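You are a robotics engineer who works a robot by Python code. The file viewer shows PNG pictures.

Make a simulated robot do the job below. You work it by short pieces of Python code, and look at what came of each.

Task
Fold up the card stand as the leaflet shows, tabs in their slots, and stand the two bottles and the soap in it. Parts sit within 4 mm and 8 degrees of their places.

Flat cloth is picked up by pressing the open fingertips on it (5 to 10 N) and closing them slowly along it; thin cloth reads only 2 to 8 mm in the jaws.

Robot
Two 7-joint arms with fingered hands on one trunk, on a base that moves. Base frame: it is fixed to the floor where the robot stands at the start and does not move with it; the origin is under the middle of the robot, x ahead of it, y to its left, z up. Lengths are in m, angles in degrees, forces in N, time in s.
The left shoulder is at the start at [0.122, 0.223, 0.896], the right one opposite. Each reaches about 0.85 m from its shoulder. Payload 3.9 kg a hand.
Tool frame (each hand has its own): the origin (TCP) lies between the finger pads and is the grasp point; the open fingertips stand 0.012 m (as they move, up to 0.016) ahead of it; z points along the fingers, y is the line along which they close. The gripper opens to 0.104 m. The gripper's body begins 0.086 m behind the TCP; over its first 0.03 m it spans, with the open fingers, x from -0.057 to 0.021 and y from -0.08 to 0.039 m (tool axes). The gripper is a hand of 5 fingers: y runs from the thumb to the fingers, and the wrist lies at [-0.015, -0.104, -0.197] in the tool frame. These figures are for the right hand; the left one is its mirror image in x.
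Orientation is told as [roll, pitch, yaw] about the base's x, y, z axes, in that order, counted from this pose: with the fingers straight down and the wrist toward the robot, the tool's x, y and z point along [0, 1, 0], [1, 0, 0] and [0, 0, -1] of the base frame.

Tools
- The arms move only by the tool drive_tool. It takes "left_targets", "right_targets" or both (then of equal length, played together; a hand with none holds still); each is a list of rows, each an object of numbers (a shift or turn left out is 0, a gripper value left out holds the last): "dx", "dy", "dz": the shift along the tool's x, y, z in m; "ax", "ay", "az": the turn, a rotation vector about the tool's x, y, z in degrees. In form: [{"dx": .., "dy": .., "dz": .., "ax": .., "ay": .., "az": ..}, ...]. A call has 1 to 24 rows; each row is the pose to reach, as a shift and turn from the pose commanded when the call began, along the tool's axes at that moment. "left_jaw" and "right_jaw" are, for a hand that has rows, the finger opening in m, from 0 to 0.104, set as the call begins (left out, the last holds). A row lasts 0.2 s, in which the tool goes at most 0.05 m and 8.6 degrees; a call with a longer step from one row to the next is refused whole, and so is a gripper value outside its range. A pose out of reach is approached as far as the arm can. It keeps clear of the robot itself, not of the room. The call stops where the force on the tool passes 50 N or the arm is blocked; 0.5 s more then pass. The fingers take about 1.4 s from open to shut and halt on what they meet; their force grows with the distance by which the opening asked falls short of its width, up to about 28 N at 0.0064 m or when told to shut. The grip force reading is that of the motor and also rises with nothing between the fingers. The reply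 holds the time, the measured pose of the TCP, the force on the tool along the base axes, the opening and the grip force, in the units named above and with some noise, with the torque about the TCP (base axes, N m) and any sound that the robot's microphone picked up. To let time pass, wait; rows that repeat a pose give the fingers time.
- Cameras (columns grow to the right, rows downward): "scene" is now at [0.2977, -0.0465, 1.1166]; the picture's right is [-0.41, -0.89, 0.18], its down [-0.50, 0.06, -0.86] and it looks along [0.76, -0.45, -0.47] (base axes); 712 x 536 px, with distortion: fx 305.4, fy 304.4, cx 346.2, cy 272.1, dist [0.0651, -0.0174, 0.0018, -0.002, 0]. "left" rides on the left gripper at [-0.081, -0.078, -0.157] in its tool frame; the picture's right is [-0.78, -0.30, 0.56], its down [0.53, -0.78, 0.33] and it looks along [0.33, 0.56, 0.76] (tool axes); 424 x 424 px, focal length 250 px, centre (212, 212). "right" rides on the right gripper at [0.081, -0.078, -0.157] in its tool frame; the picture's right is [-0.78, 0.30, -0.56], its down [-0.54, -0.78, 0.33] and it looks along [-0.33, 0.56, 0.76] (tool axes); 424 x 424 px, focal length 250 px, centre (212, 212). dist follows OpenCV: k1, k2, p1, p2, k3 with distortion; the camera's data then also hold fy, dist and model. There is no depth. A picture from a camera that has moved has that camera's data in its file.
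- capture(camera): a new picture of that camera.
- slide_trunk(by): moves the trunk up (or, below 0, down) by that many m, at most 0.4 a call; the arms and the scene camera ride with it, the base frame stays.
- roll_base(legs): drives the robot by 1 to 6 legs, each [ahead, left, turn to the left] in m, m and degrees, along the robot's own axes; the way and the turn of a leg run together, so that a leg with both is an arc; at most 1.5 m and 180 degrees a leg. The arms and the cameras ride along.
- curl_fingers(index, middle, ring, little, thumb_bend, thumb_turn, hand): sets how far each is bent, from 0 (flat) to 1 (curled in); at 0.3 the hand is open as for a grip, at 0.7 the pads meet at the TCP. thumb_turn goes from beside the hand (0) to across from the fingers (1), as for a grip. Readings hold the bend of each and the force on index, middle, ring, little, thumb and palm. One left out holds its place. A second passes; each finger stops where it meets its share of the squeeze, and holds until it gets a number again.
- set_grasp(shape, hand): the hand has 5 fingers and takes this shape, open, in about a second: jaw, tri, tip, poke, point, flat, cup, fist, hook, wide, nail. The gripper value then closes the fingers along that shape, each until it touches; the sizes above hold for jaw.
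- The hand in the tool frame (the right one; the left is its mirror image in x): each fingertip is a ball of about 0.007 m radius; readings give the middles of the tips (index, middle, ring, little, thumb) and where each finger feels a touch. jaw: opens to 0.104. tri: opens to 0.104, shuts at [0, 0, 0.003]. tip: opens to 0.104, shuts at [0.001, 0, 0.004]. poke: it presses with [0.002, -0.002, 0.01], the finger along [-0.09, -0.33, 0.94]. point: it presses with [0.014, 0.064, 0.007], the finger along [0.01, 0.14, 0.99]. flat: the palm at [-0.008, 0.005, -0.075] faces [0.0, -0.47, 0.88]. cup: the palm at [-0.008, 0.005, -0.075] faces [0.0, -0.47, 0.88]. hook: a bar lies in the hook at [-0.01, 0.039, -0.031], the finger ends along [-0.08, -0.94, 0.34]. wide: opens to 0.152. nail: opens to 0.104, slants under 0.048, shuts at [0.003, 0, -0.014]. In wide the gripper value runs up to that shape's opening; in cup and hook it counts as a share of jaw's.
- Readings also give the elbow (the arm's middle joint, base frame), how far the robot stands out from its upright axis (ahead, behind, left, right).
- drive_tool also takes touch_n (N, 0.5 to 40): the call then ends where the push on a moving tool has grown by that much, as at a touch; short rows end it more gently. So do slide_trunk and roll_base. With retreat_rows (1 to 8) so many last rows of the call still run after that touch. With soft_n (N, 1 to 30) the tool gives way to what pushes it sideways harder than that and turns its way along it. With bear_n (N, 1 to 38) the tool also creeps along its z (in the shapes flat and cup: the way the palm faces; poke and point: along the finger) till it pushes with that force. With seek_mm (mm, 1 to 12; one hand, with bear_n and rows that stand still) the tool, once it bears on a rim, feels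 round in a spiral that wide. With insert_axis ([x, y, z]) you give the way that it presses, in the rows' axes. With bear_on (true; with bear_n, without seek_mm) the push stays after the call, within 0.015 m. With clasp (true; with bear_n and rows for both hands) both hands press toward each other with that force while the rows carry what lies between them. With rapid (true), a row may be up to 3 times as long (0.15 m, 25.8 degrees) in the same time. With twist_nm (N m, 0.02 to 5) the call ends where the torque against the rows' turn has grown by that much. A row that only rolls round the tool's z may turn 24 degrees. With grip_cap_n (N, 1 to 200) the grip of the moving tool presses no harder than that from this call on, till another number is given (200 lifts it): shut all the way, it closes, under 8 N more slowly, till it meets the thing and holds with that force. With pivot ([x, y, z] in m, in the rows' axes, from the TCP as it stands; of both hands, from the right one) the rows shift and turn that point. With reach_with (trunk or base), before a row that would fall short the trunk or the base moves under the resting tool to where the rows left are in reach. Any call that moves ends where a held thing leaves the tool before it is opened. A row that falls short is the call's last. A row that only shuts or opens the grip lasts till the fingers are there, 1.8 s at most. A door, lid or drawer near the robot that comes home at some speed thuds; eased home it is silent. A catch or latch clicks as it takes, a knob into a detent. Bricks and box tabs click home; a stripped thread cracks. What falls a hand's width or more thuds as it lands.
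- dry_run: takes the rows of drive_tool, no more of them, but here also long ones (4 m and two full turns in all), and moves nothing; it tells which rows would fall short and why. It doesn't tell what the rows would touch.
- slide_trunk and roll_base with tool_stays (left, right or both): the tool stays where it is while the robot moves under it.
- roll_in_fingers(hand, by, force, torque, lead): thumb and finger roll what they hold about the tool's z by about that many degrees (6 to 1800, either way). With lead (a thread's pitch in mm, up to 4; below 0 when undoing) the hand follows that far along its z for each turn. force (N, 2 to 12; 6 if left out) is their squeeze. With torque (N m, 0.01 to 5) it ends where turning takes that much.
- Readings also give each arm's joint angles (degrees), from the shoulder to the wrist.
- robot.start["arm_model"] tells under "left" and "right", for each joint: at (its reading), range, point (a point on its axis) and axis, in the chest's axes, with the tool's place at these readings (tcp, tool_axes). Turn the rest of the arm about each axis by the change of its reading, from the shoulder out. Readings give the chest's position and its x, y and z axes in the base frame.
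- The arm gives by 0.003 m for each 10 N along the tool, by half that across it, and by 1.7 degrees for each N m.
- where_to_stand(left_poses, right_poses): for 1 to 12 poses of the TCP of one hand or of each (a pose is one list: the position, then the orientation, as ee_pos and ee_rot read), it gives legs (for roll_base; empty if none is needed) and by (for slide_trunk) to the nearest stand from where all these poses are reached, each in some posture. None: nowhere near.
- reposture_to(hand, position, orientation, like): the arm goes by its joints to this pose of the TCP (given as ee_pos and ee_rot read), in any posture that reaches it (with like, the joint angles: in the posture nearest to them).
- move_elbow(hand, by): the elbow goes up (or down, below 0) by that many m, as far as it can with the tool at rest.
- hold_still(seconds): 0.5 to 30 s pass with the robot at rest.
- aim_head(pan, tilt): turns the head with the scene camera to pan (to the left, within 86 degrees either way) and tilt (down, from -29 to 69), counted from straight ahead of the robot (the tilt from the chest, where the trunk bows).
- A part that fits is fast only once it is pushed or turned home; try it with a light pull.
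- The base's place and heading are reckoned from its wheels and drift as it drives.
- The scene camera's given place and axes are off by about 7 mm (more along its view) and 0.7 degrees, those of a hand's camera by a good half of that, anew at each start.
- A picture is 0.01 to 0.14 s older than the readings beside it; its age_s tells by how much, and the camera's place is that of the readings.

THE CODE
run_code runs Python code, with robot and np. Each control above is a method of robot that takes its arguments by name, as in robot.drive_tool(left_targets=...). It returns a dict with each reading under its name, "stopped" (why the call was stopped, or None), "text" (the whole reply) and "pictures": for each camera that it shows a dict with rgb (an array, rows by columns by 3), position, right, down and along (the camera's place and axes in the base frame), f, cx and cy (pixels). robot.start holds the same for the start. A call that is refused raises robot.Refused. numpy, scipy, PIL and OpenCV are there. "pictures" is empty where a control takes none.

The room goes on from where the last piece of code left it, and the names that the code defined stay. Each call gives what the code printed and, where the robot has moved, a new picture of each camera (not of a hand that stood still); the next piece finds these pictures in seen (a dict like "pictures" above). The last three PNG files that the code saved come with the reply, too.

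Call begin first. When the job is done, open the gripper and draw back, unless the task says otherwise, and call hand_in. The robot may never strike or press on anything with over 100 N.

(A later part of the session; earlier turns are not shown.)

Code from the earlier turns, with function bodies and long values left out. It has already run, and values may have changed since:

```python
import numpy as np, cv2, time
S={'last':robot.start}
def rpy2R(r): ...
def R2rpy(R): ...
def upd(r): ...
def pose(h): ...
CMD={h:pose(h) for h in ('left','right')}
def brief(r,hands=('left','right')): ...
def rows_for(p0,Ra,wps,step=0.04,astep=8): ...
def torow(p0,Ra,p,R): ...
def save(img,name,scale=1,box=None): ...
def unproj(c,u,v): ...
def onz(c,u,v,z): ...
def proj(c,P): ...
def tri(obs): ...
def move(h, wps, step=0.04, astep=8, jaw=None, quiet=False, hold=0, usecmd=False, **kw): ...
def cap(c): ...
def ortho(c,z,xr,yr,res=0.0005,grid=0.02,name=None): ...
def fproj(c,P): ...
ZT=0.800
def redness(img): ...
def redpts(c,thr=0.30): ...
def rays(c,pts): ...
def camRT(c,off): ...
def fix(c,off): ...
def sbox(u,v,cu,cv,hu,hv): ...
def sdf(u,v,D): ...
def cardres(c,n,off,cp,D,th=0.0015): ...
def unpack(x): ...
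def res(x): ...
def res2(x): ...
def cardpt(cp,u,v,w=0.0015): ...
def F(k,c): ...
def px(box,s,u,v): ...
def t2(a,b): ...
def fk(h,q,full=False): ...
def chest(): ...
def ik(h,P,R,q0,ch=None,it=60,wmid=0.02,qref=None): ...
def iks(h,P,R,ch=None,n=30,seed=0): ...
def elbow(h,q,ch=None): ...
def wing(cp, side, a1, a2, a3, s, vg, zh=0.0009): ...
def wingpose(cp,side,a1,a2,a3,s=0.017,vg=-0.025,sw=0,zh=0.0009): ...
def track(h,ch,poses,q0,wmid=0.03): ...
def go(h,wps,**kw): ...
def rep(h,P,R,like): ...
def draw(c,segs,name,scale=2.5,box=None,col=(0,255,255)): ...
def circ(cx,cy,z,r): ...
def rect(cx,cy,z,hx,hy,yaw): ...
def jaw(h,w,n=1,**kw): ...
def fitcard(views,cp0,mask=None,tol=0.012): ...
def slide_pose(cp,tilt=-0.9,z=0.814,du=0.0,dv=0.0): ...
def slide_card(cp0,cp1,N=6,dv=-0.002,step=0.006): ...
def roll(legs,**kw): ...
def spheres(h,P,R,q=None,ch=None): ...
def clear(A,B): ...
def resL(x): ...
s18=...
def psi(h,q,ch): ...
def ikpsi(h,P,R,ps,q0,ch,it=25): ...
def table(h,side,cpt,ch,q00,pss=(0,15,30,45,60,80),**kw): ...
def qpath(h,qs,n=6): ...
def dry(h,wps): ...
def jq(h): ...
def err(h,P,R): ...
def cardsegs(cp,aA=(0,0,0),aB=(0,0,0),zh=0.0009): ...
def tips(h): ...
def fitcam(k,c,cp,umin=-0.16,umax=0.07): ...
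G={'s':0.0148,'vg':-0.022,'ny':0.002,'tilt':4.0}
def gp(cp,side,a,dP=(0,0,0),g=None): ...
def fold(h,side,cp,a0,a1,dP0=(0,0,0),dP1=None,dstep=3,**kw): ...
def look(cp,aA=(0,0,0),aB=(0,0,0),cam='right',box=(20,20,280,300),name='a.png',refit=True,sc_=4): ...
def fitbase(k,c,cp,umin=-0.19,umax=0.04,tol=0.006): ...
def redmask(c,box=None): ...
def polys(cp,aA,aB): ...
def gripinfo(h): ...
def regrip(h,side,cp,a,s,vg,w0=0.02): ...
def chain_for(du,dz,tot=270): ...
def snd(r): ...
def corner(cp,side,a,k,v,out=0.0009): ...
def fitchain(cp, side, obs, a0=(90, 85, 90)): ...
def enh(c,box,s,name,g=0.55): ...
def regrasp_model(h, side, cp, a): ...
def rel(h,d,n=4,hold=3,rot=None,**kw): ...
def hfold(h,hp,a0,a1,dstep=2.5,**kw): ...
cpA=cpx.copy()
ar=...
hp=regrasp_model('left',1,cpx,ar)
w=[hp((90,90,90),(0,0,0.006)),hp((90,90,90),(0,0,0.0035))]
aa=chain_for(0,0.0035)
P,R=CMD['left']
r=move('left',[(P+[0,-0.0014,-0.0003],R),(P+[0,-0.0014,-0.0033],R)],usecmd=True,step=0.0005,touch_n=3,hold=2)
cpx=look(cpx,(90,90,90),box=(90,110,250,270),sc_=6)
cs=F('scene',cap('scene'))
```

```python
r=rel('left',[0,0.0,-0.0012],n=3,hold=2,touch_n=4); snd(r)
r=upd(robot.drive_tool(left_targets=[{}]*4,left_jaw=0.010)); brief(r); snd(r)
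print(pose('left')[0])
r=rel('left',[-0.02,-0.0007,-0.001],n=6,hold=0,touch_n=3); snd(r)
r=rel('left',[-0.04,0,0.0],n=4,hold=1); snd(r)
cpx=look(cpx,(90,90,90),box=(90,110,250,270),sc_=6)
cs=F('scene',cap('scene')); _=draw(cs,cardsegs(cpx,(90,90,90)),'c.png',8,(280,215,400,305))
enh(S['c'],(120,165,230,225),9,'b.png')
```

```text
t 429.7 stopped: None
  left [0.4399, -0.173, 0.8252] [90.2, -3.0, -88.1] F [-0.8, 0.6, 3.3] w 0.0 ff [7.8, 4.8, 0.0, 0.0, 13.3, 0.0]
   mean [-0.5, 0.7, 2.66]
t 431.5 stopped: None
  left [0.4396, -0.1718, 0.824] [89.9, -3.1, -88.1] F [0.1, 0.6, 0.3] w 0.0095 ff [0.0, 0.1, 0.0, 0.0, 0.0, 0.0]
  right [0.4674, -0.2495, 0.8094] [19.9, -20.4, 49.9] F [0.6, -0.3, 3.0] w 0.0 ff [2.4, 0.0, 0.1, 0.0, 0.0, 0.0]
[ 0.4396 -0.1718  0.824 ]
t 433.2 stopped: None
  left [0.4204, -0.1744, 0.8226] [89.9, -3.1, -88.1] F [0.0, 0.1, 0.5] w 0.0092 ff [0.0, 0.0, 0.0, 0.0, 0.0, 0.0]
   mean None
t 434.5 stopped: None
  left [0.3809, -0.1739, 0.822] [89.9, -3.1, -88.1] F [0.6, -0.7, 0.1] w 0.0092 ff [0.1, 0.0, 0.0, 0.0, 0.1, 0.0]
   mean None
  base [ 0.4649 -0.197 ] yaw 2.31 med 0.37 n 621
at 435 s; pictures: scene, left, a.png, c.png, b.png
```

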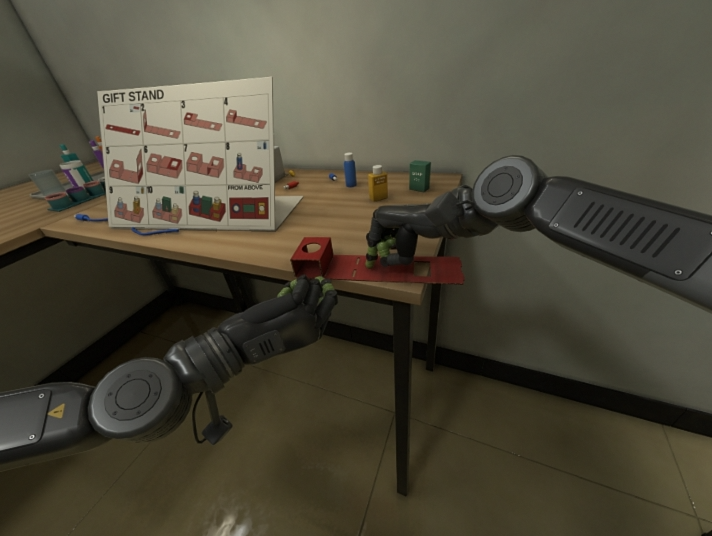

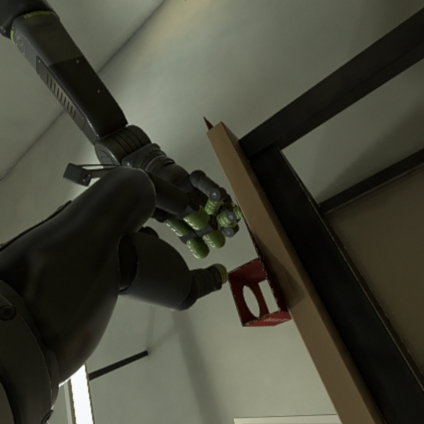

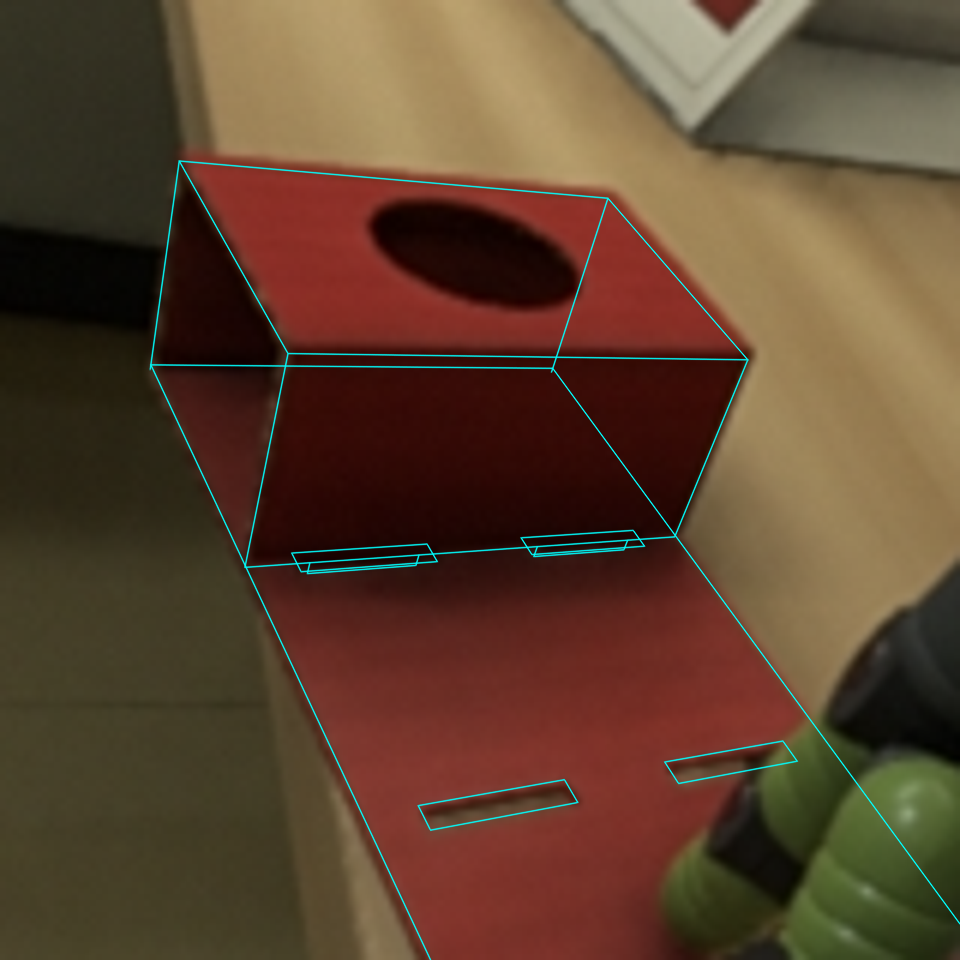

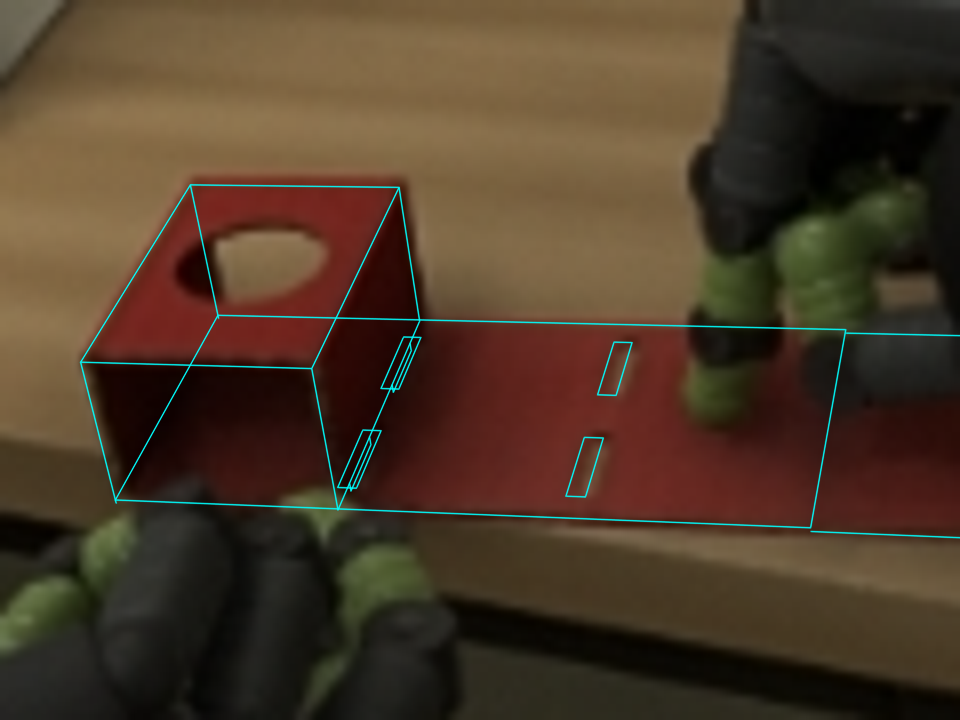

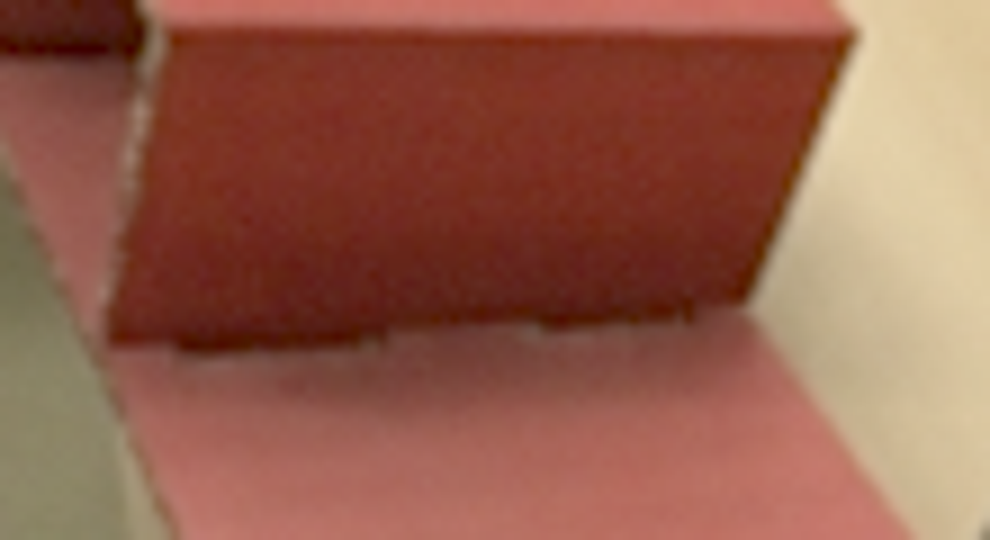

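```python
r=upd(robot.drive_tool(right_targets=[{}]*5,bear_n=6)); brief(r,('right',))
r=rel('right',[-0.008,-0.029,0],n=14,hold=1,bear_n=6); snd(r)
r=rel('right',[0,0,0.012],n=5,hold=0); r=rel('right',[0,0,0.03],n=2,hold=3)
cpx=look(cpx+[-0.008,-0.029,0],(90,90,90),box=(60,110,350,424),sc_=3)
S['urange']=(-0.2,0.02); cs=cap('scene'); fitbase('scene',cs,cpx)
_=ortho(F('scene',cs),ZT,(0.38,0.56),(-0.45,-0.10),0.0004,0.02,'b.png')
```

```text
t 435.7 stopped: None
  right [0.4672, -0.249, 0.8093] [19.9, -20.6, 49.8] F [-1.2, -1.7, 6.2] w 0.0 ff [6.4, 0.0, 0.0, 0.0, 0.0, 0.1]
t 439.1 stopped: None
  right [0.4602, -0.2761, 0.8087] [20.0, -20.7, 49.9] F [0.6, 1.9, 5.6] w 0.0 ff [6.0, 0.0, 0.1, 0.0, 0.0, 0.0]
   mean None
t 440.8 stopped: None
  right [0.4601, -0.2768, 0.8162] [19.9, -20.3, 49.8] F [0.6, 0.4, 0.2] w 0.0 ff [0.0, 0.0, 0.1, 0.0, 0.0, 0.0]
   mean None
t 441.9 stopped: None
  right [0.4589, -0.2776, 0.8484] [19.9, -20.2, 49.8] F [-0.2, 0.0, -0.6] w 0.0 ff [0.0, 0.0, 0.1, 0.0, 0.0, 0.0]
   mean [-0.22, 0.07, 0.11]
  base [ 0.4557 -0.2275] yaw 2.14 med 0.36 n 475
  base [ 0.4559 -0.2283] yaw 2.57 med 0.60 n 326
at 442 s; pictures: scene, right, a.png, b.png
```

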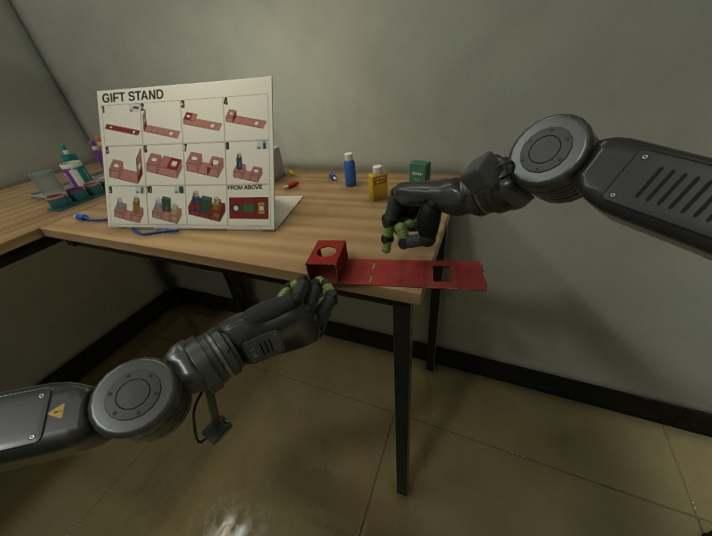

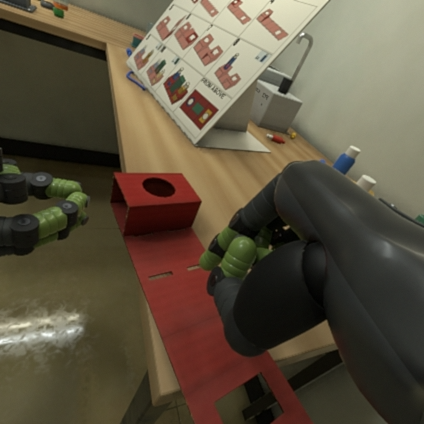

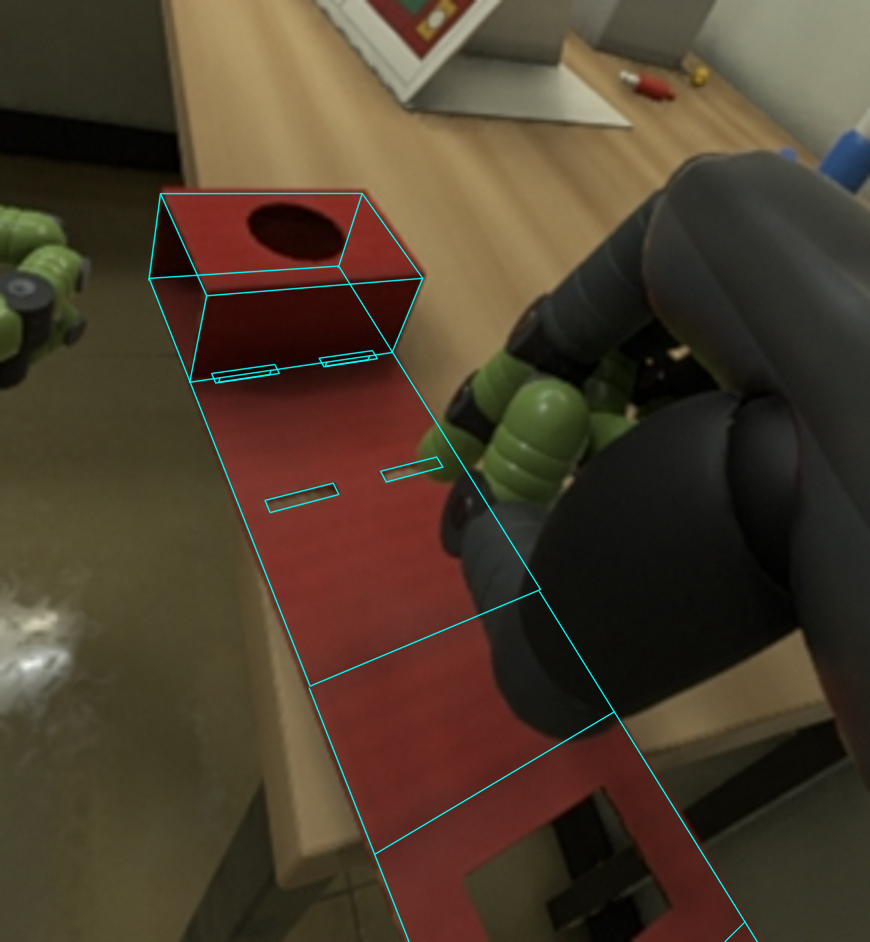

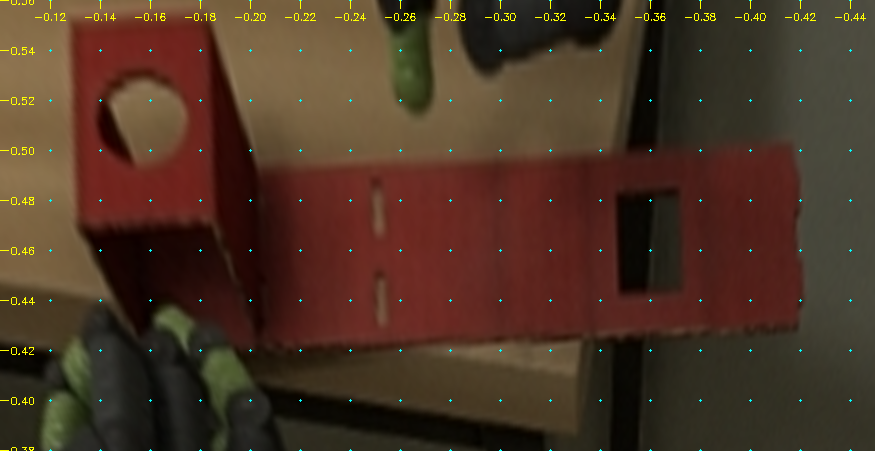

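```python
cpB=np.array([0.4557,-0.2277,np.radians(2.3)])
r=rel('right',[0,0,0.05],n=2,hold=0)
r=roll([[-0.24,0,0]])
r=roll([[0,0.255,0]])
r=upd(robot.aim_head(pan=-12,tilt=12))
q=[72,42,-66,107,-71,-63,109]
print(fk('left',q)[0],fk('right',q)[0]); print(fk('left',q)[1],fk('right',q)[1])
jq('left');jq('right')
wl=qpath('left',[[120,50,-90,100,30,-35,20],[118,35,-75,90,80,-60,10]],5)
wr=qpath('right',[[105,40,-85,95,60,-45,20],[85,48,-72,107,-20,-50,70],[74,44,-66,107,-71,-60,108]],5)
print(np.array([p for p,R in wl])); print(np.array([p for p,R in wr]))
print(dry('left',wl)); print(dry('right',wr))
```

```text
t 443.0 stopped: None
  right [0.4591, -0.2775, 0.8976] [19.9, -20.2, 49.8] F [0.0, 0.0, -0.6] w 0.0 ff [0.0, 0.0, 0.0, 0.1, 0.0, 0.0]
   mean None
t 445.3 stopped: None
[-0.5008, -0.3542, -0.2] [0.788, 0.457, 0.592, 0.344]
t 447.6 stopped: None
[-0.4998, -0.0979, -0.1] [0.787, 0.457, 0.592, 0.344]
[0.5807 0.1676 0.1793] [ 0.5805 -0.1655  0.1795]
[[ 0.007  -0.405   0.9143]
 [ 1.      0.0063 -0.0049]
 [-0.0038  0.9143  0.405 ]] [[-0.0061 -0.4049  0.9143]
 [ 1.     -0.004   0.0048]
 [ 0.0017  0.9143  0.4049]]
  q [116.7, 68.6, -104.8, 126.4, -33.6, -26.3, 31.0] elbow [-0.2365, 0.4221, 0.8918] psi 97
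  q [128.6, 13.2, -90.0, 53.3, 131.6, -48.3, -15.5] elbow [-0.0617, -0.3761, 0.9718] psi 93
[[ 0.1736  0.0946  0.8311]
 [ 0.2042  0.1025  0.838 ]
 [ 0.2296  0.1057  0.8446]
 [ 0.2495  0.1028  0.8508]
 [ 0.2638  0.0931  0.8571]
 [ 0.261   0.0766  0.8509]
 [ 0.2519  0.0552  0.8433]
 [ 0.236   0.0292  0.8363]
 [ 0.2133  0.      0.8318]
 [ 0.1838 -0.0308  0.8317]]
[[ 0.2203 -0.0599  0.8349]
 [ 0.2186 -0.0984  0.7794]
 [ 0.2132 -0.135   0.7338]
 [ 0.2042 -0.1681  0.6985]
 [ 0.1916 -0.1964  0.6738]
 [ 0.2088 -0.2195  0.6726]
 [ 0.2239 -0.241   0.6803]
 [ 0.2349 -0.2602  0.6965]
 [ 0.2401 -0.2762  0.7201]
 [ 0.2378 -0.2882  0.7498]
 [ 0.238  -0.2882  0.7674]
 [ 0.2345 -0.2864  0.7865]
 [ 0.2269 -0.2829  0.8063]
 [ 0.215  -0.2775  0.826 ]
 [ 0.1987 -0.2703  0.845 ]]
every row is in reach
every row is in reach
at 449 s; pictures: scene, right, left
```

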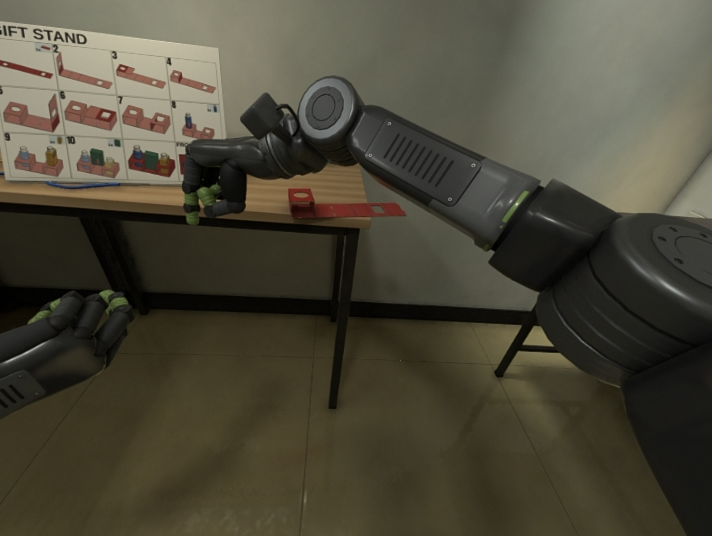

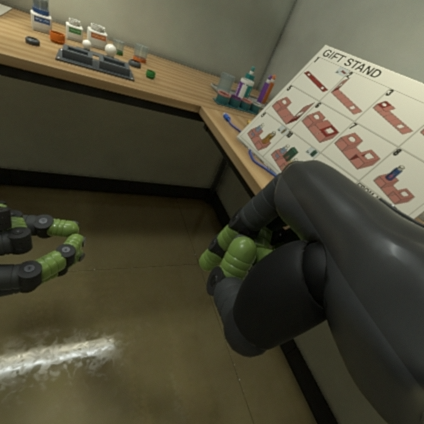

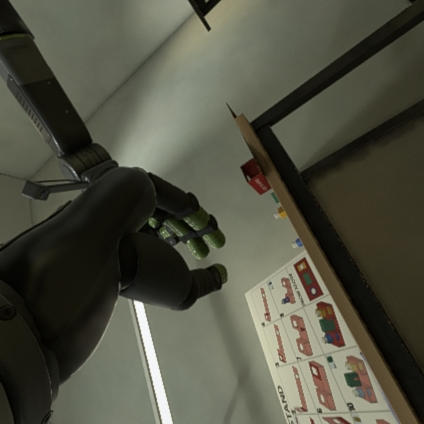

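```python
r=go('right',wr[:5]); jq('right')
r=go('right',wr[5:10]); jq('right')
r=go('right',wr[10:]); jq('right')
r=upd(robot.set_grasp(shape='tri',hand='right'))
cpt=cpB+[-0.235,0,0]
r=go('right',[wingpose(cpt,-1,90,90,0)],jaw=0.035); jq('right')
r=upd(robot.move_elbow(hand='right',by=-0.10)); jq('right')
backB=[wingpose(cpt,-1,*a) for a in ([(90,a,0) for a in (75,60,45,30,15,0)]+[(a,0,0) for a in (75,60,45,30,15,0)])]
print(dry('right',backB))
```

```text
t 452.0 stopped: None
  right [0.1902, -0.1946, 0.6742] [-8.6, -11.2, 42.1] F [0.2, -0.5, 0.7] w 0.0 ff [0.0, 0.0, 0.0, 0.1, 0.1, 0.0]
  q [132.1, 33.7, -124.3, 95.0, 63.3, -23.7, 40.9] elbow [-0.1063, -0.4935, 0.9721] psi 118
t 454.5 stopped: None
  right [0.2393, -0.2896, 0.7498] [-30.9, -50.0, 30.1] F [0.0, -0.3, 0.1] w 0.0 ff [0.0, 0.1, 0.0, 0.0, 0.0, 0.1]
  q [106.2, 49.1, -99.2, 107.2, -20.6, -55.2, 87.5] elbow [-0.1513, -0.5571, 0.8555] psi 96
t 456.3 stopped: None
  right [0.198, -0.2702, 0.8451] [-101.4, -86.1, 101.4] F [-0.5, 0.3, -0.1] w 0.0 ff [0.0, 0.0, 0.0, 0.1, 0.1, 0.0]
  q [96.0, 46.4, -94.3, 107.5, -62.4, -75.8, 113.9] elbow [-0.1477, -0.5454, 0.8141] psi 91
t 458.1 stopped: None
  right [0.1953, -0.2328, 0.8376] [123.0, -89.5, -121.1] F [0.3, -0.9, 0.2] w 0.0595 ff [0.0, 0.0, 0.0, 0.0, 0.0, 0.1]
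  q [93.5, 40.9, -92.5, 106.5, -61.9, -78.1, 113.9] elbow [-0.1346, -0.5218, 0.8002] psi 88
  q [67.5, 35.7, -58.8, 106.3, -74.0, -57.1, 105.1] elbow [-0.1822, -0.5003, 0.6963] psi 61
every row is in reach
at 460 s; pictures: scene, right
```

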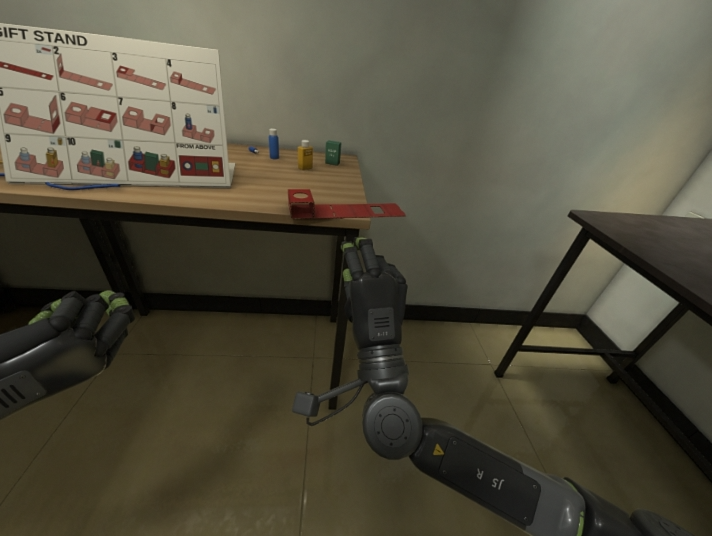

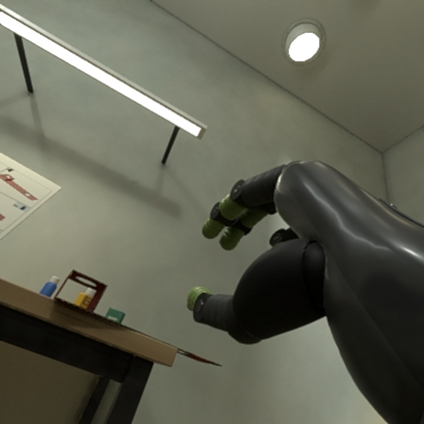

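```python
r=go('right',backB[:6]); jq('right')
r=go('right',backB[6:]); jq('right')
print(dry('right',[wingpose(cpt,-1,*a) for a in s18]))
P,R=wingpose(cpt,-1,0,0,0,s=0.018)
r=go('right',[(P+[-0.05,0,0],R)],hold=1); jq('right')
wl=qpath('left',[[120,50,-90,100,30,-35,20],[118,35,-75,90,80,-60,10]],5)
r=go('left',wl); jq('left')
r=upd(robot.set_grasp(shape='point',hand='left')); print(r['left_fingertips'],r['left_bend'])
r=go('left',[([0.16,-0.05,0.88],rpy2R([0,0,-75]))],hold=2); jq('left'); print(r['left_fingertips'],r['left_bend'])
cs=F('scene',cap('scene')); p,R=pose('left'); u,v=fproj(cs,p)[0].astype(int)
g=[np.array([p+R@[0,y,z] for y in (-0.06,0.10)]) for z in (0.014,-0.006,-0.026,-0.046)]
_=draw(cs,g+tips('left'),'a.png',5,(u-100,v-110,u+100,v+50))
```

```text
t 462.7 stopped: None
  right [0.1993, -0.3017, 0.9002] [90.1, 0.1, -87.8] F [-0.7, 0.4, 0.4] w 0.0353 ff [0.0, 0.0, 0.0, 0.0, 0.0, 0.0]
  q [69.3, 11.7, -33.0, 111.2, -43.2, -90.8, 133.3] elbow [-0.1344, -0.3787, 0.6727] psi 31
t 465.6 stopped: None
  right [0.2023, -0.4001, 0.7997] [-157.4, 89.8, 24.8] F [-0.1, -0.3, -0.3] w 0.0353 ff [0.1, 0.0, 0.0, 0.0, 0.1, 0.0]
  q [64.6, -1.7, 14.8, 112.0, 3.6, -99.7, 164.4] elbow [-0.151, -0.3155, 0.6559] psi -11
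every row is in reach
t 466.6 stopped: None
  right [0.154, -0.4013, 0.801] [11.4, 89.9, -166.1] F [1.0, -0.4, 1.1] w 0.0353 ff [0.0, 0.1, 0.0, 0.0, 0.0, 0.0]
  q [61.2, -1.6, 16.0, 122.6, 5.2, -107.3, 164.1] elbow [-0.1651, -0.3177, 0.6386] psi -11
t 471.7 stopped: None
  left [0.1844, -0.0314, 0.8304] [5.4, -11.8, -46.6] F [0.0, -0.6, -0.3] w 0.0092 ff [0.0, 0.1, 0.0, 0.0, 0.0, 0.1]
  q [141.4, 34.5, -109.7, 90.2, 99.5, -38.8, 9.8] elbow [-0.1234, 0.2946, 1.0126] psi 108
[[-0.0152, 0.065, -0.0013], [0.0092, -0.007, -0.0547], [0.0251, -0.0114, -0.0585], [0.0377, -0.0094, -0.0609], [-0.0254, 0.0382, -0.0244]] [0.26, 0.98, 0.97, 0.96, 0.0, 0.34]
t 474.7 stopped: None
  left [0.1611, -0.0503, 0.8812] [-0.2, -0.2, -75.0] F [-0.4, -0.7, -0.2] w 0.0 ff [0.1, 0.0, 0.1, 0.1, 0.0, 0.0]
  q [135.3, 23.1, -93.5, 63.0, 126.2, -72.2, -34.6] elbow [-0.0889, 0.2339, 1.0041] psi 96
[[-0.0137, 0.0627, 0.0005], [0.0095, -0.0076, -0.0571], [0.0252, -0.0095, -0.062], [0.037, -0.009, -0.0664], [-0.0175, 0.0309, -0.0272]] [0.29, 1.0, 1.0, 1.0, 0.99, 0.87]
at 475 s; pictures: scene, right, left, a.png
```

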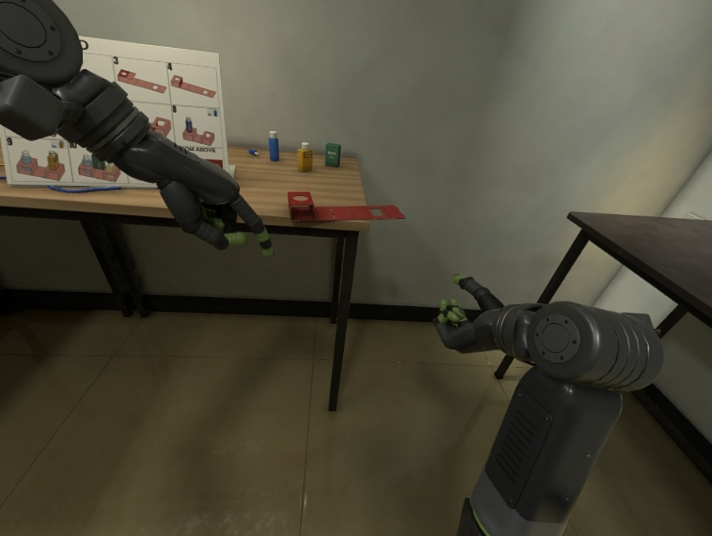

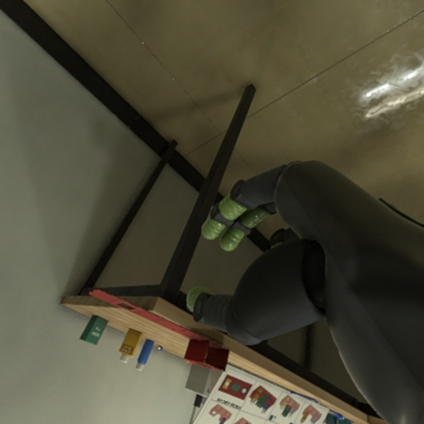

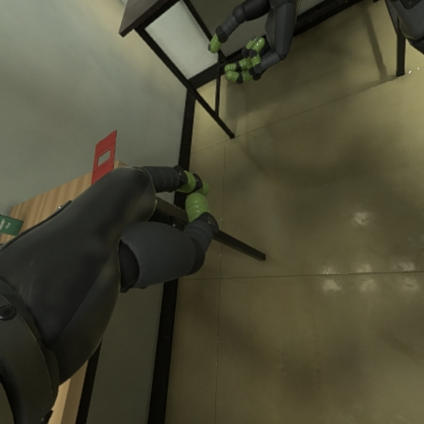

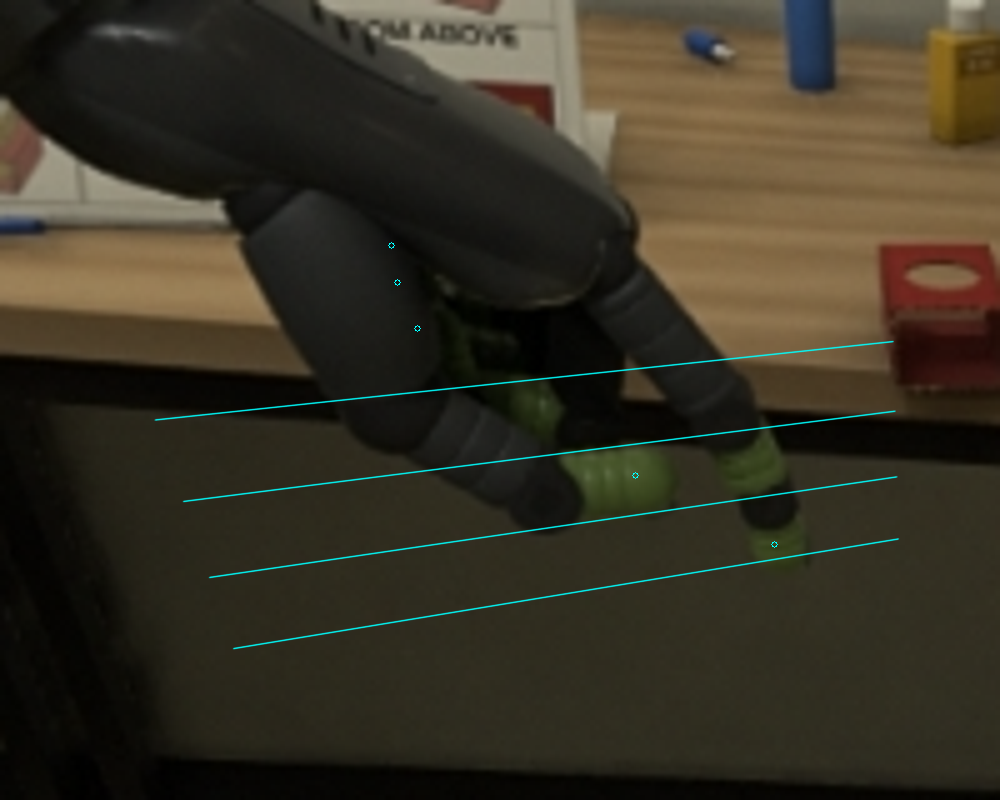

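```python
r=upd(robot.curl_fingers(index=0.18,middle=1.0,ring=1.0,little=1.0,thumb_bend=0.25,thumb_turn=0.1,hand='left'))
r=upd(robot.hold_still(seconds=1.0)); print(r['left_fingertips'],r['left_bend'])
r=go('left',[([0.16,-0.05,0.88],rpy2R([0,20,-75]))],hold=2); jq('left'); print(r['left_fingertips'],r['left_bend'])
cs=F('scene',cap('scene')); p,R=pose('left'); tp=tips('left')[0][0]; u,v=fproj(cs,tp)[0].astype(int)
print([np.round(t[0]-tp,3) for t in tips('left')])
e=R[:,1]*[1,1,0]; e/=np.linalg.norm(e)
g=[np.array([tp+e*a+[0,0,z] for a in (-0.08,0.03)]) for z in (-0.008,0.028,0.05)]+[circ(tp[0],tp[1],tp[2]+0.028,0.016)]
_=draw(cs,g+tips('left'),'a.png',5,(u-130,v-120,u+50,v+30))
```

```text
[[-0.0077, 0.0754, -0.0056], [0.0095, -0.0076, -0.0571], [0.025, -0.0101, -0.0636], [0.037, -0.009, -0.0664], [-0.0571, -0.0631, -0.0145]] [0.18, 1.0, 1.0, 1.0, 0.22, 0.62]
t 479.3 stopped: None
  left [0.1592, -0.0504, 0.8802] [0.2, 20.4, -74.8] F [-0.2, -0.1, 0.8] w 0.1403 ff [0.0, 0.1, 0.0, 0.0, 0.0, 0.0]
  q [139.9, 8.3, -100.3, 46.7, 122.4, -89.1, -35.1] elbow [-0.0817, 0.1534, 1.0306] psi 106
[[-0.0077, 0.0754, -0.0056], [0.0095, -0.0076, -0.0571], [0.025, -0.0101, -0.0636], [0.037, -0.009, -0.0664], [-0.089, -0.0533, -0.0397]] [0.18, 1.0, 1.0, 1.0, 0.25, 0.35]
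[array([0., 0., 0.]), array([0.001, 0.062, 0.077]), array([0.016, 0.066, 0.084]), array([0.028, 0.067, 0.087]), array([-0.107,  0.084,  0.077])]
at 479 s; pictures: scene, right, left, a.png
```

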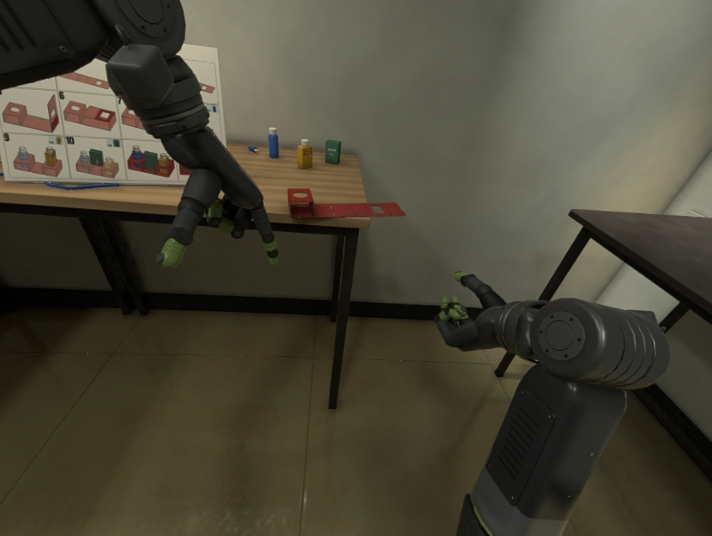

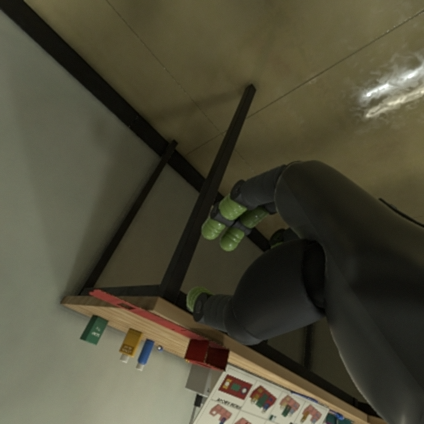

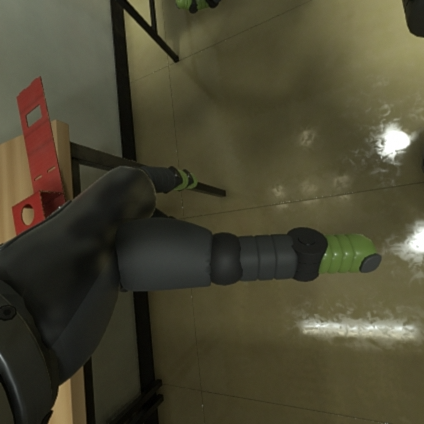

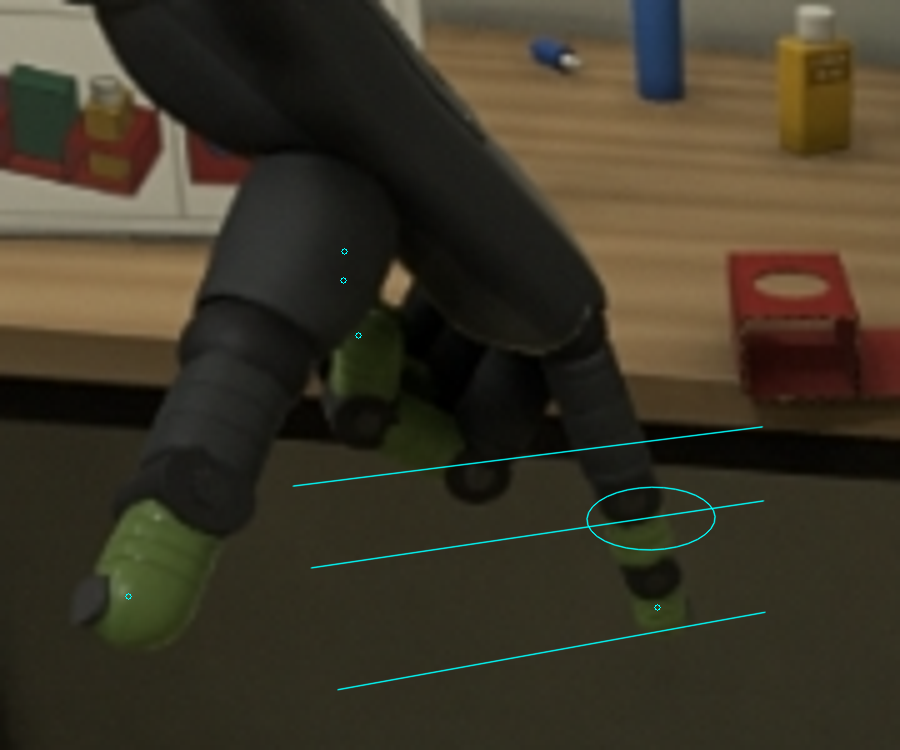

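```python
import inspect
cs=cap('scene'); cr=cap('right'); cl=cap('left')
save(cs['rgb'],'s.png',2); save(cr['rgb'],'r.png',2); save(cl['rgb'],'l.png',2)
print(S['last']['left_fingertips'],S['last']['left_bend'])
```

```text
[[-0.0077, 0.0754, -0.0056], [0.0095, -0.0076, -0.0571], [0.025, -0.0101, -0.0636], [0.037, -0.009, -0.0664], [-0.089, -0.0533, -0.0397]] [0.18, 1.0, 1.0, 1.0, 0.25, 0.35]
at 479 s; pictures: s.png, r.png, l.png
```

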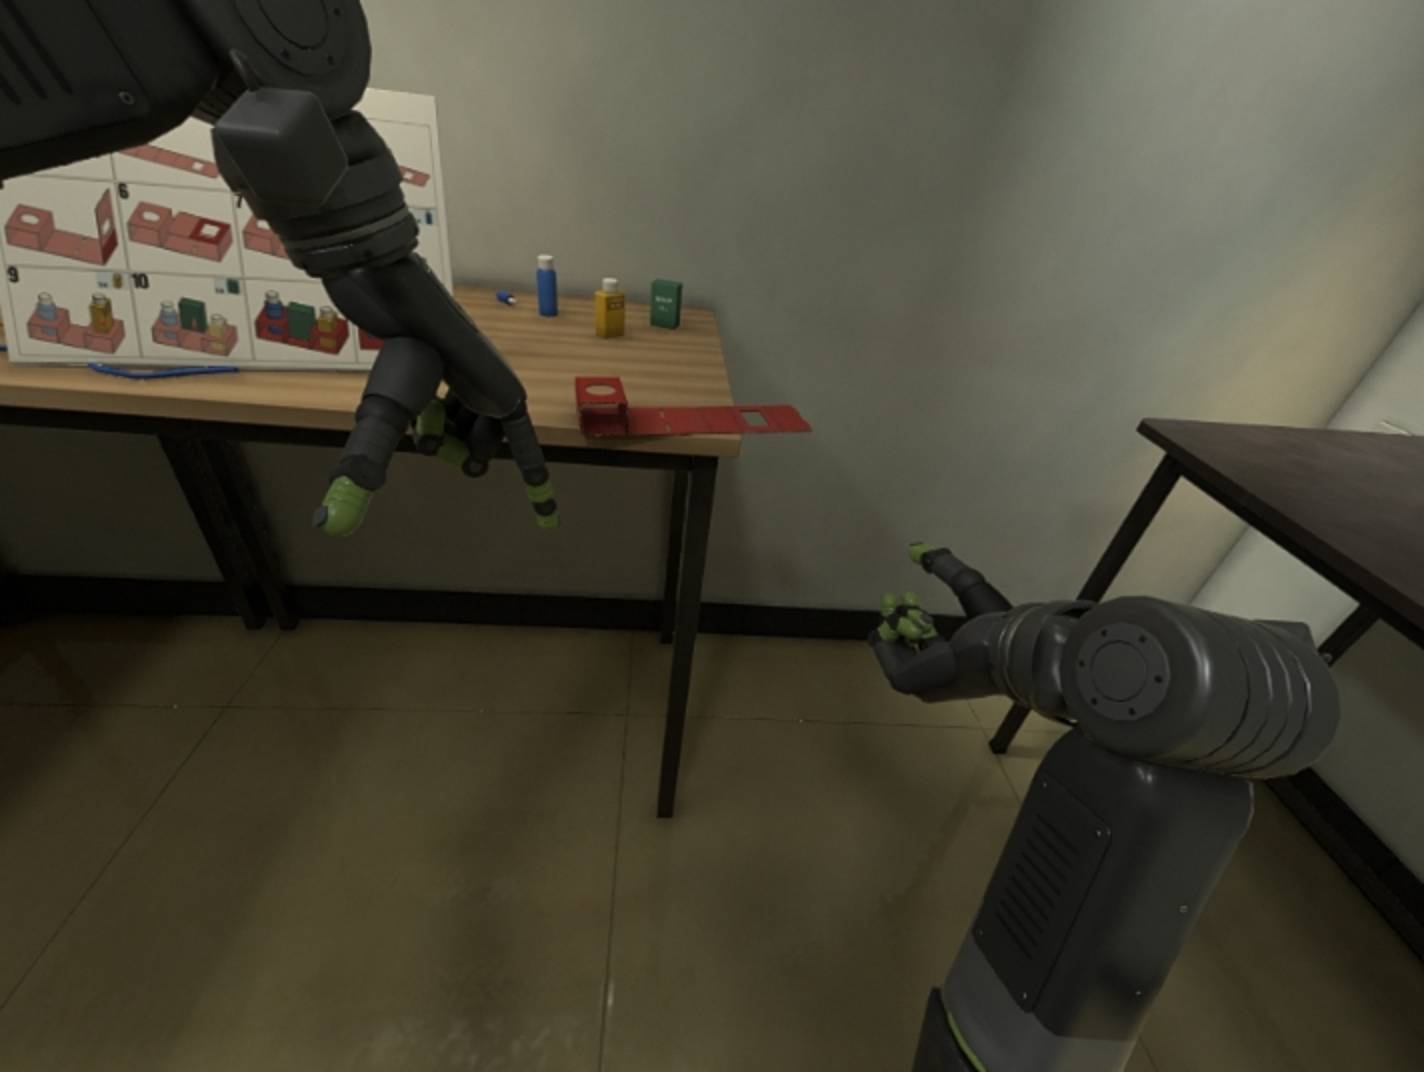

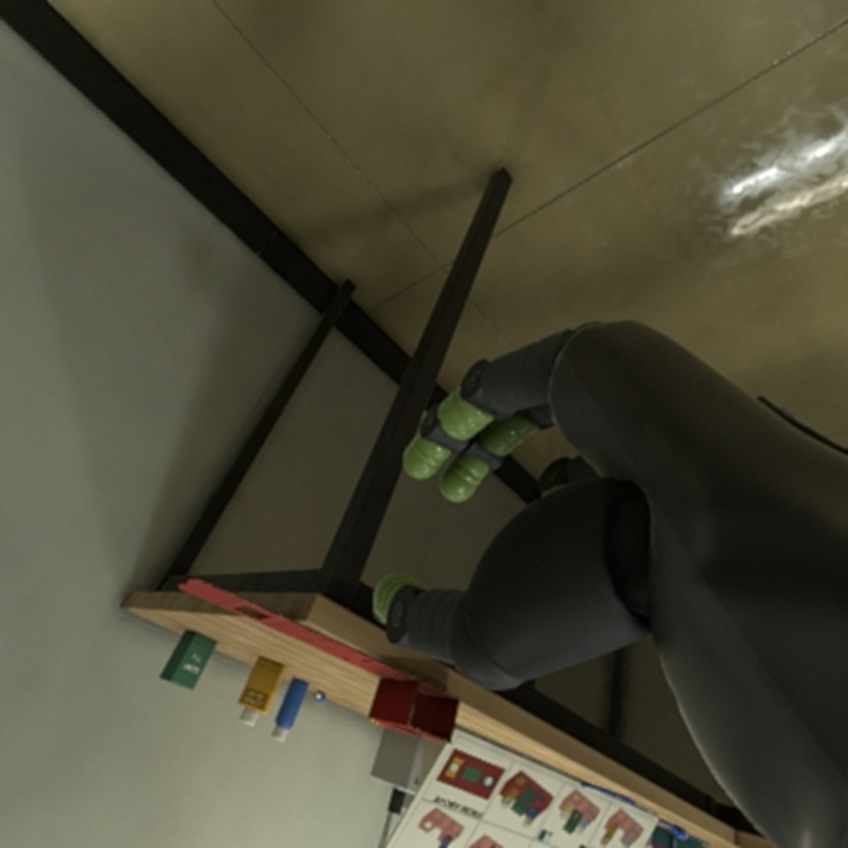

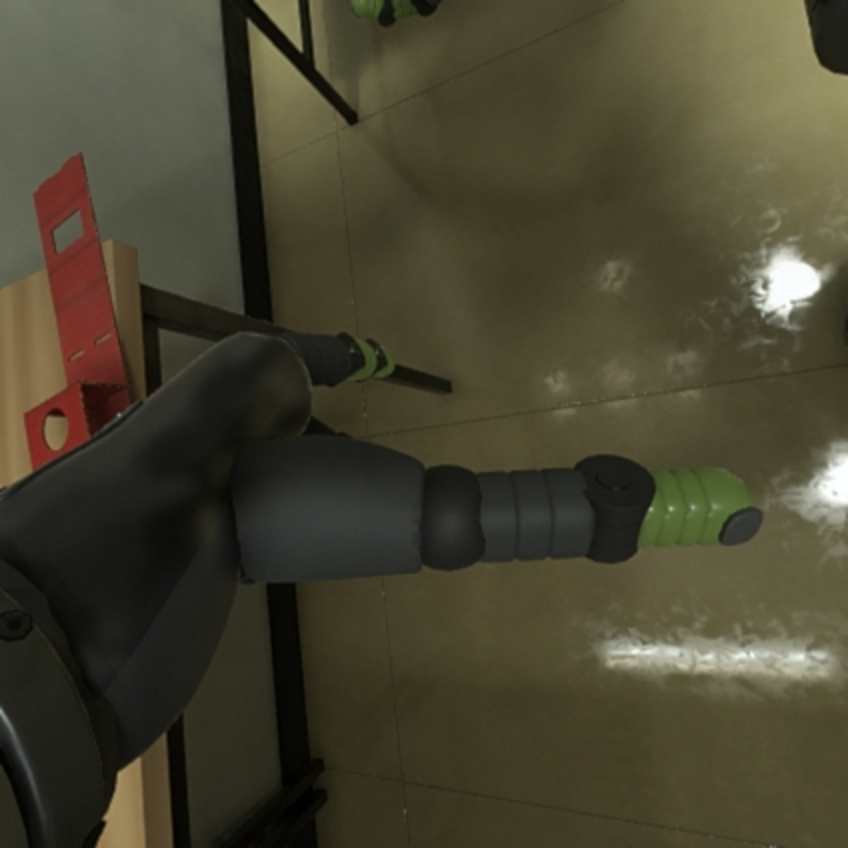

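```python
tipL=np.array(S['last']['left_fingertips'][0])
def holdL(cp,w=0.0088,rpy=(0,20,-75),u=0.0477,v=0.0):
    R=rpy2R(rpy); return cardpt(cp,u,v,w)-R@tipL,R
def sphL(P,R,q=None):
    A=spheres('left',P,R,q)
    ft=np.array(S['last']['left_fingertips'])
    ex=[(ft[0],0.009),(ft[0]*0.6+0.4*np.array([-0.008,0.035,-0.085]),0.011),(ft[4],0.012),((ft[4]+np.array([-0.01,-0.04,-0.09]))/2,0.016)]
    return np.vstack([A[0][5:],[P+R@c for c,_ in ex]]),np.r_[A[1][5:],[r_ for _,r_ in ex]]
ch=chest()
qR=np.array(S['last']['right_joint angles']); qL=np.array(S['last']['left_joint angles'])
seq=[(0,0,0),(30,0,0),(60,0,0),(90,0,0),(120,5,5),(90,45,3),(90,90,3),(75,105,0),(60,123,-2),(72,93,60),(85,63,124),(90,90,90)]
G.update(s=0.0215,vg=-0.024,ny=0.0018,tilt=4.0)
for rpy in [(0,20,-75),(0,20,-90),(0,20,-60),(0,25,-100)]:
    P,R=holdL(cpt,rpy=rpy); ql,e=ik('left',P,R,qL,ch)
    A=sphL(P,R,ql)
    q=qR; out=[]
    for a in seq:
        Pr,Rr=gp(cpt,-1,a); q,e2=ik('right',Pr,Rr,q,ch)
        d,i=clear(A,spheres('right',Pr,Rr,q)); out.append('%.3f(%d,%d)'%(d,i[0],i[1]))
    print(rpy,P,np.round(ql),'%.4f'%e); print('   ',out)
    print('   cam',P+R@np.array([-0.081,-0.078,-0.157])-np.r_[cpt[:2],ZT],'thumb',A[0][-2]-np.r_[cpt[:2],ZT])
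```

```text
(0, 20, -75) [ 0.2074 -0.1078  0.8293] [125. -11. -60.  17.  78. -96. -46.] 0.0090
    ['0.177(13,5)', '0.168(14,5)', '0.118(4,11)', '0.080(4,9)', '0.047(14,3)', '0.048(15,9)', '0.034(14,0)', '0.043(14,0)', '0.052(14,0)', '0.046(14,1)', '0.054(14,1)', '0.044(13,1)']
   cam [-0.0966  0.1179  0.2035] thumb [-0.1087  0.1322  0.0849]
(0, 20, -90) [ 0.2265 -0.1073  0.8293] [127.  -8. -77.  20.  99. -94. -59.] 0.0309
    ['0.177(13,5)', '0.169(14,5)', '0.144(14,5)', '0.101(14,3)', '0.048(14,3)', '0.053(14,3)', '0.035(14,0)', '0.043(14,0)', '0.052(13,0)', '0.047(14,1)', '0.055(14,1)', '0.044(13,1)']
   cam [-0.0752  0.14    0.2035] thumb [-0.0832  0.1569  0.0849]
(0, 20, -60) [ 0.1891 -0.1132  0.8293] [124.  -5. -67.  31.  83. -94. -22.] 0.0000
    ['0.177(13,5)', '0.144(4,11)', '0.089(4,11)', '0.049(4,9)', '0.025(15,9)', '0.022(15,9)', '0.034(14,0)', '0.042(14,0)', '0.051(14,0)', '0.045(14,1)', '0.053(14,1)', '0.044(13,1)']
   cam [-0.1116  0.091   0.2035] thumb [-0.127   0.1016  0.0849]
(0, 25, -100) [ 0.2386 -0.1117  0.8356] [129.  -9. -85.  20. 104. -96. -67.] 0.0493
    ['0.177(13,5)', '0.166(14,5)', '0.141(14,5)', '0.095(0,3)', '0.046(14,3)', '0.051(14,3)', '0.032(14,0)', '0.041(14,0)', '0.049(14,0)', '0.044(14,1)', '0.052(14,1)', '0.044(13,1)']
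   cam [-0.0611  0.1343  0.2108] thumb [-0.0642  0.1625  0.0941]
at 479 s; pictures: none, as the robot has not moved
```

```python
for dx in (0,0.015,0.03):
    c_=cpt-[dx,0,0]
    for rpy in [(0,20,-75),(0,20,-68)]:
        P,R=holdL(c_,rpy=rpy); ql,e=ik('left',P,R,qL,ch)
        print(dx,rpy,np.round(ql),'%.4f'%e,dry('left',[(P+[0,0,0.05],R),(P,R)])[:150])
    w=[gp(c_,-1,a) for a in seq]
    print('   R',dry('right',w)[:250])
```

```text
0 (0, 20, -75) [125. -11. -60.  17.  78. -96. -46.] 0.0090 left hand would fall short: row 1, 2 (row 1: the arm is stretched; short by 0.03 m and 0.0 degrees; no clear posture reaches the last pose from here; 
0 (0, 20, -68) [126. -12. -62.  15.  79. -95. -39.] 0.0000 left hand would fall short: row 1 (row 1: the arm is stretched; short by 0.018 m and 2.0 degrees; another posture of the arm reaches the last pose; wi
   R every row is in reach
0.015 (0, 20, -75) [125. -10. -63.  20.  82. -96. -43.] 0.0000 left hand would fall short: row 1 (row 1: the arm is stretched; short by 0.013 m and 0.0 degrees; another posture of the arm reaches the last pose; wi
0.015 (0, 20, -68) [124.  -5. -67.  33.  85. -95. -29.] 0.0000 every row is in reach
   R every row is in reach
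0.03 (0, 20, -75) [123.  -4. -67.  34.  87. -96. -35.] 0.0000 every row is in reach
0.03 (0, 20, -68) [123.  -0. -69.  42.  88. -95. -24.] 0.0000 every row is in reach
   R every row is in reach
at 479 s; pictures: scene
```

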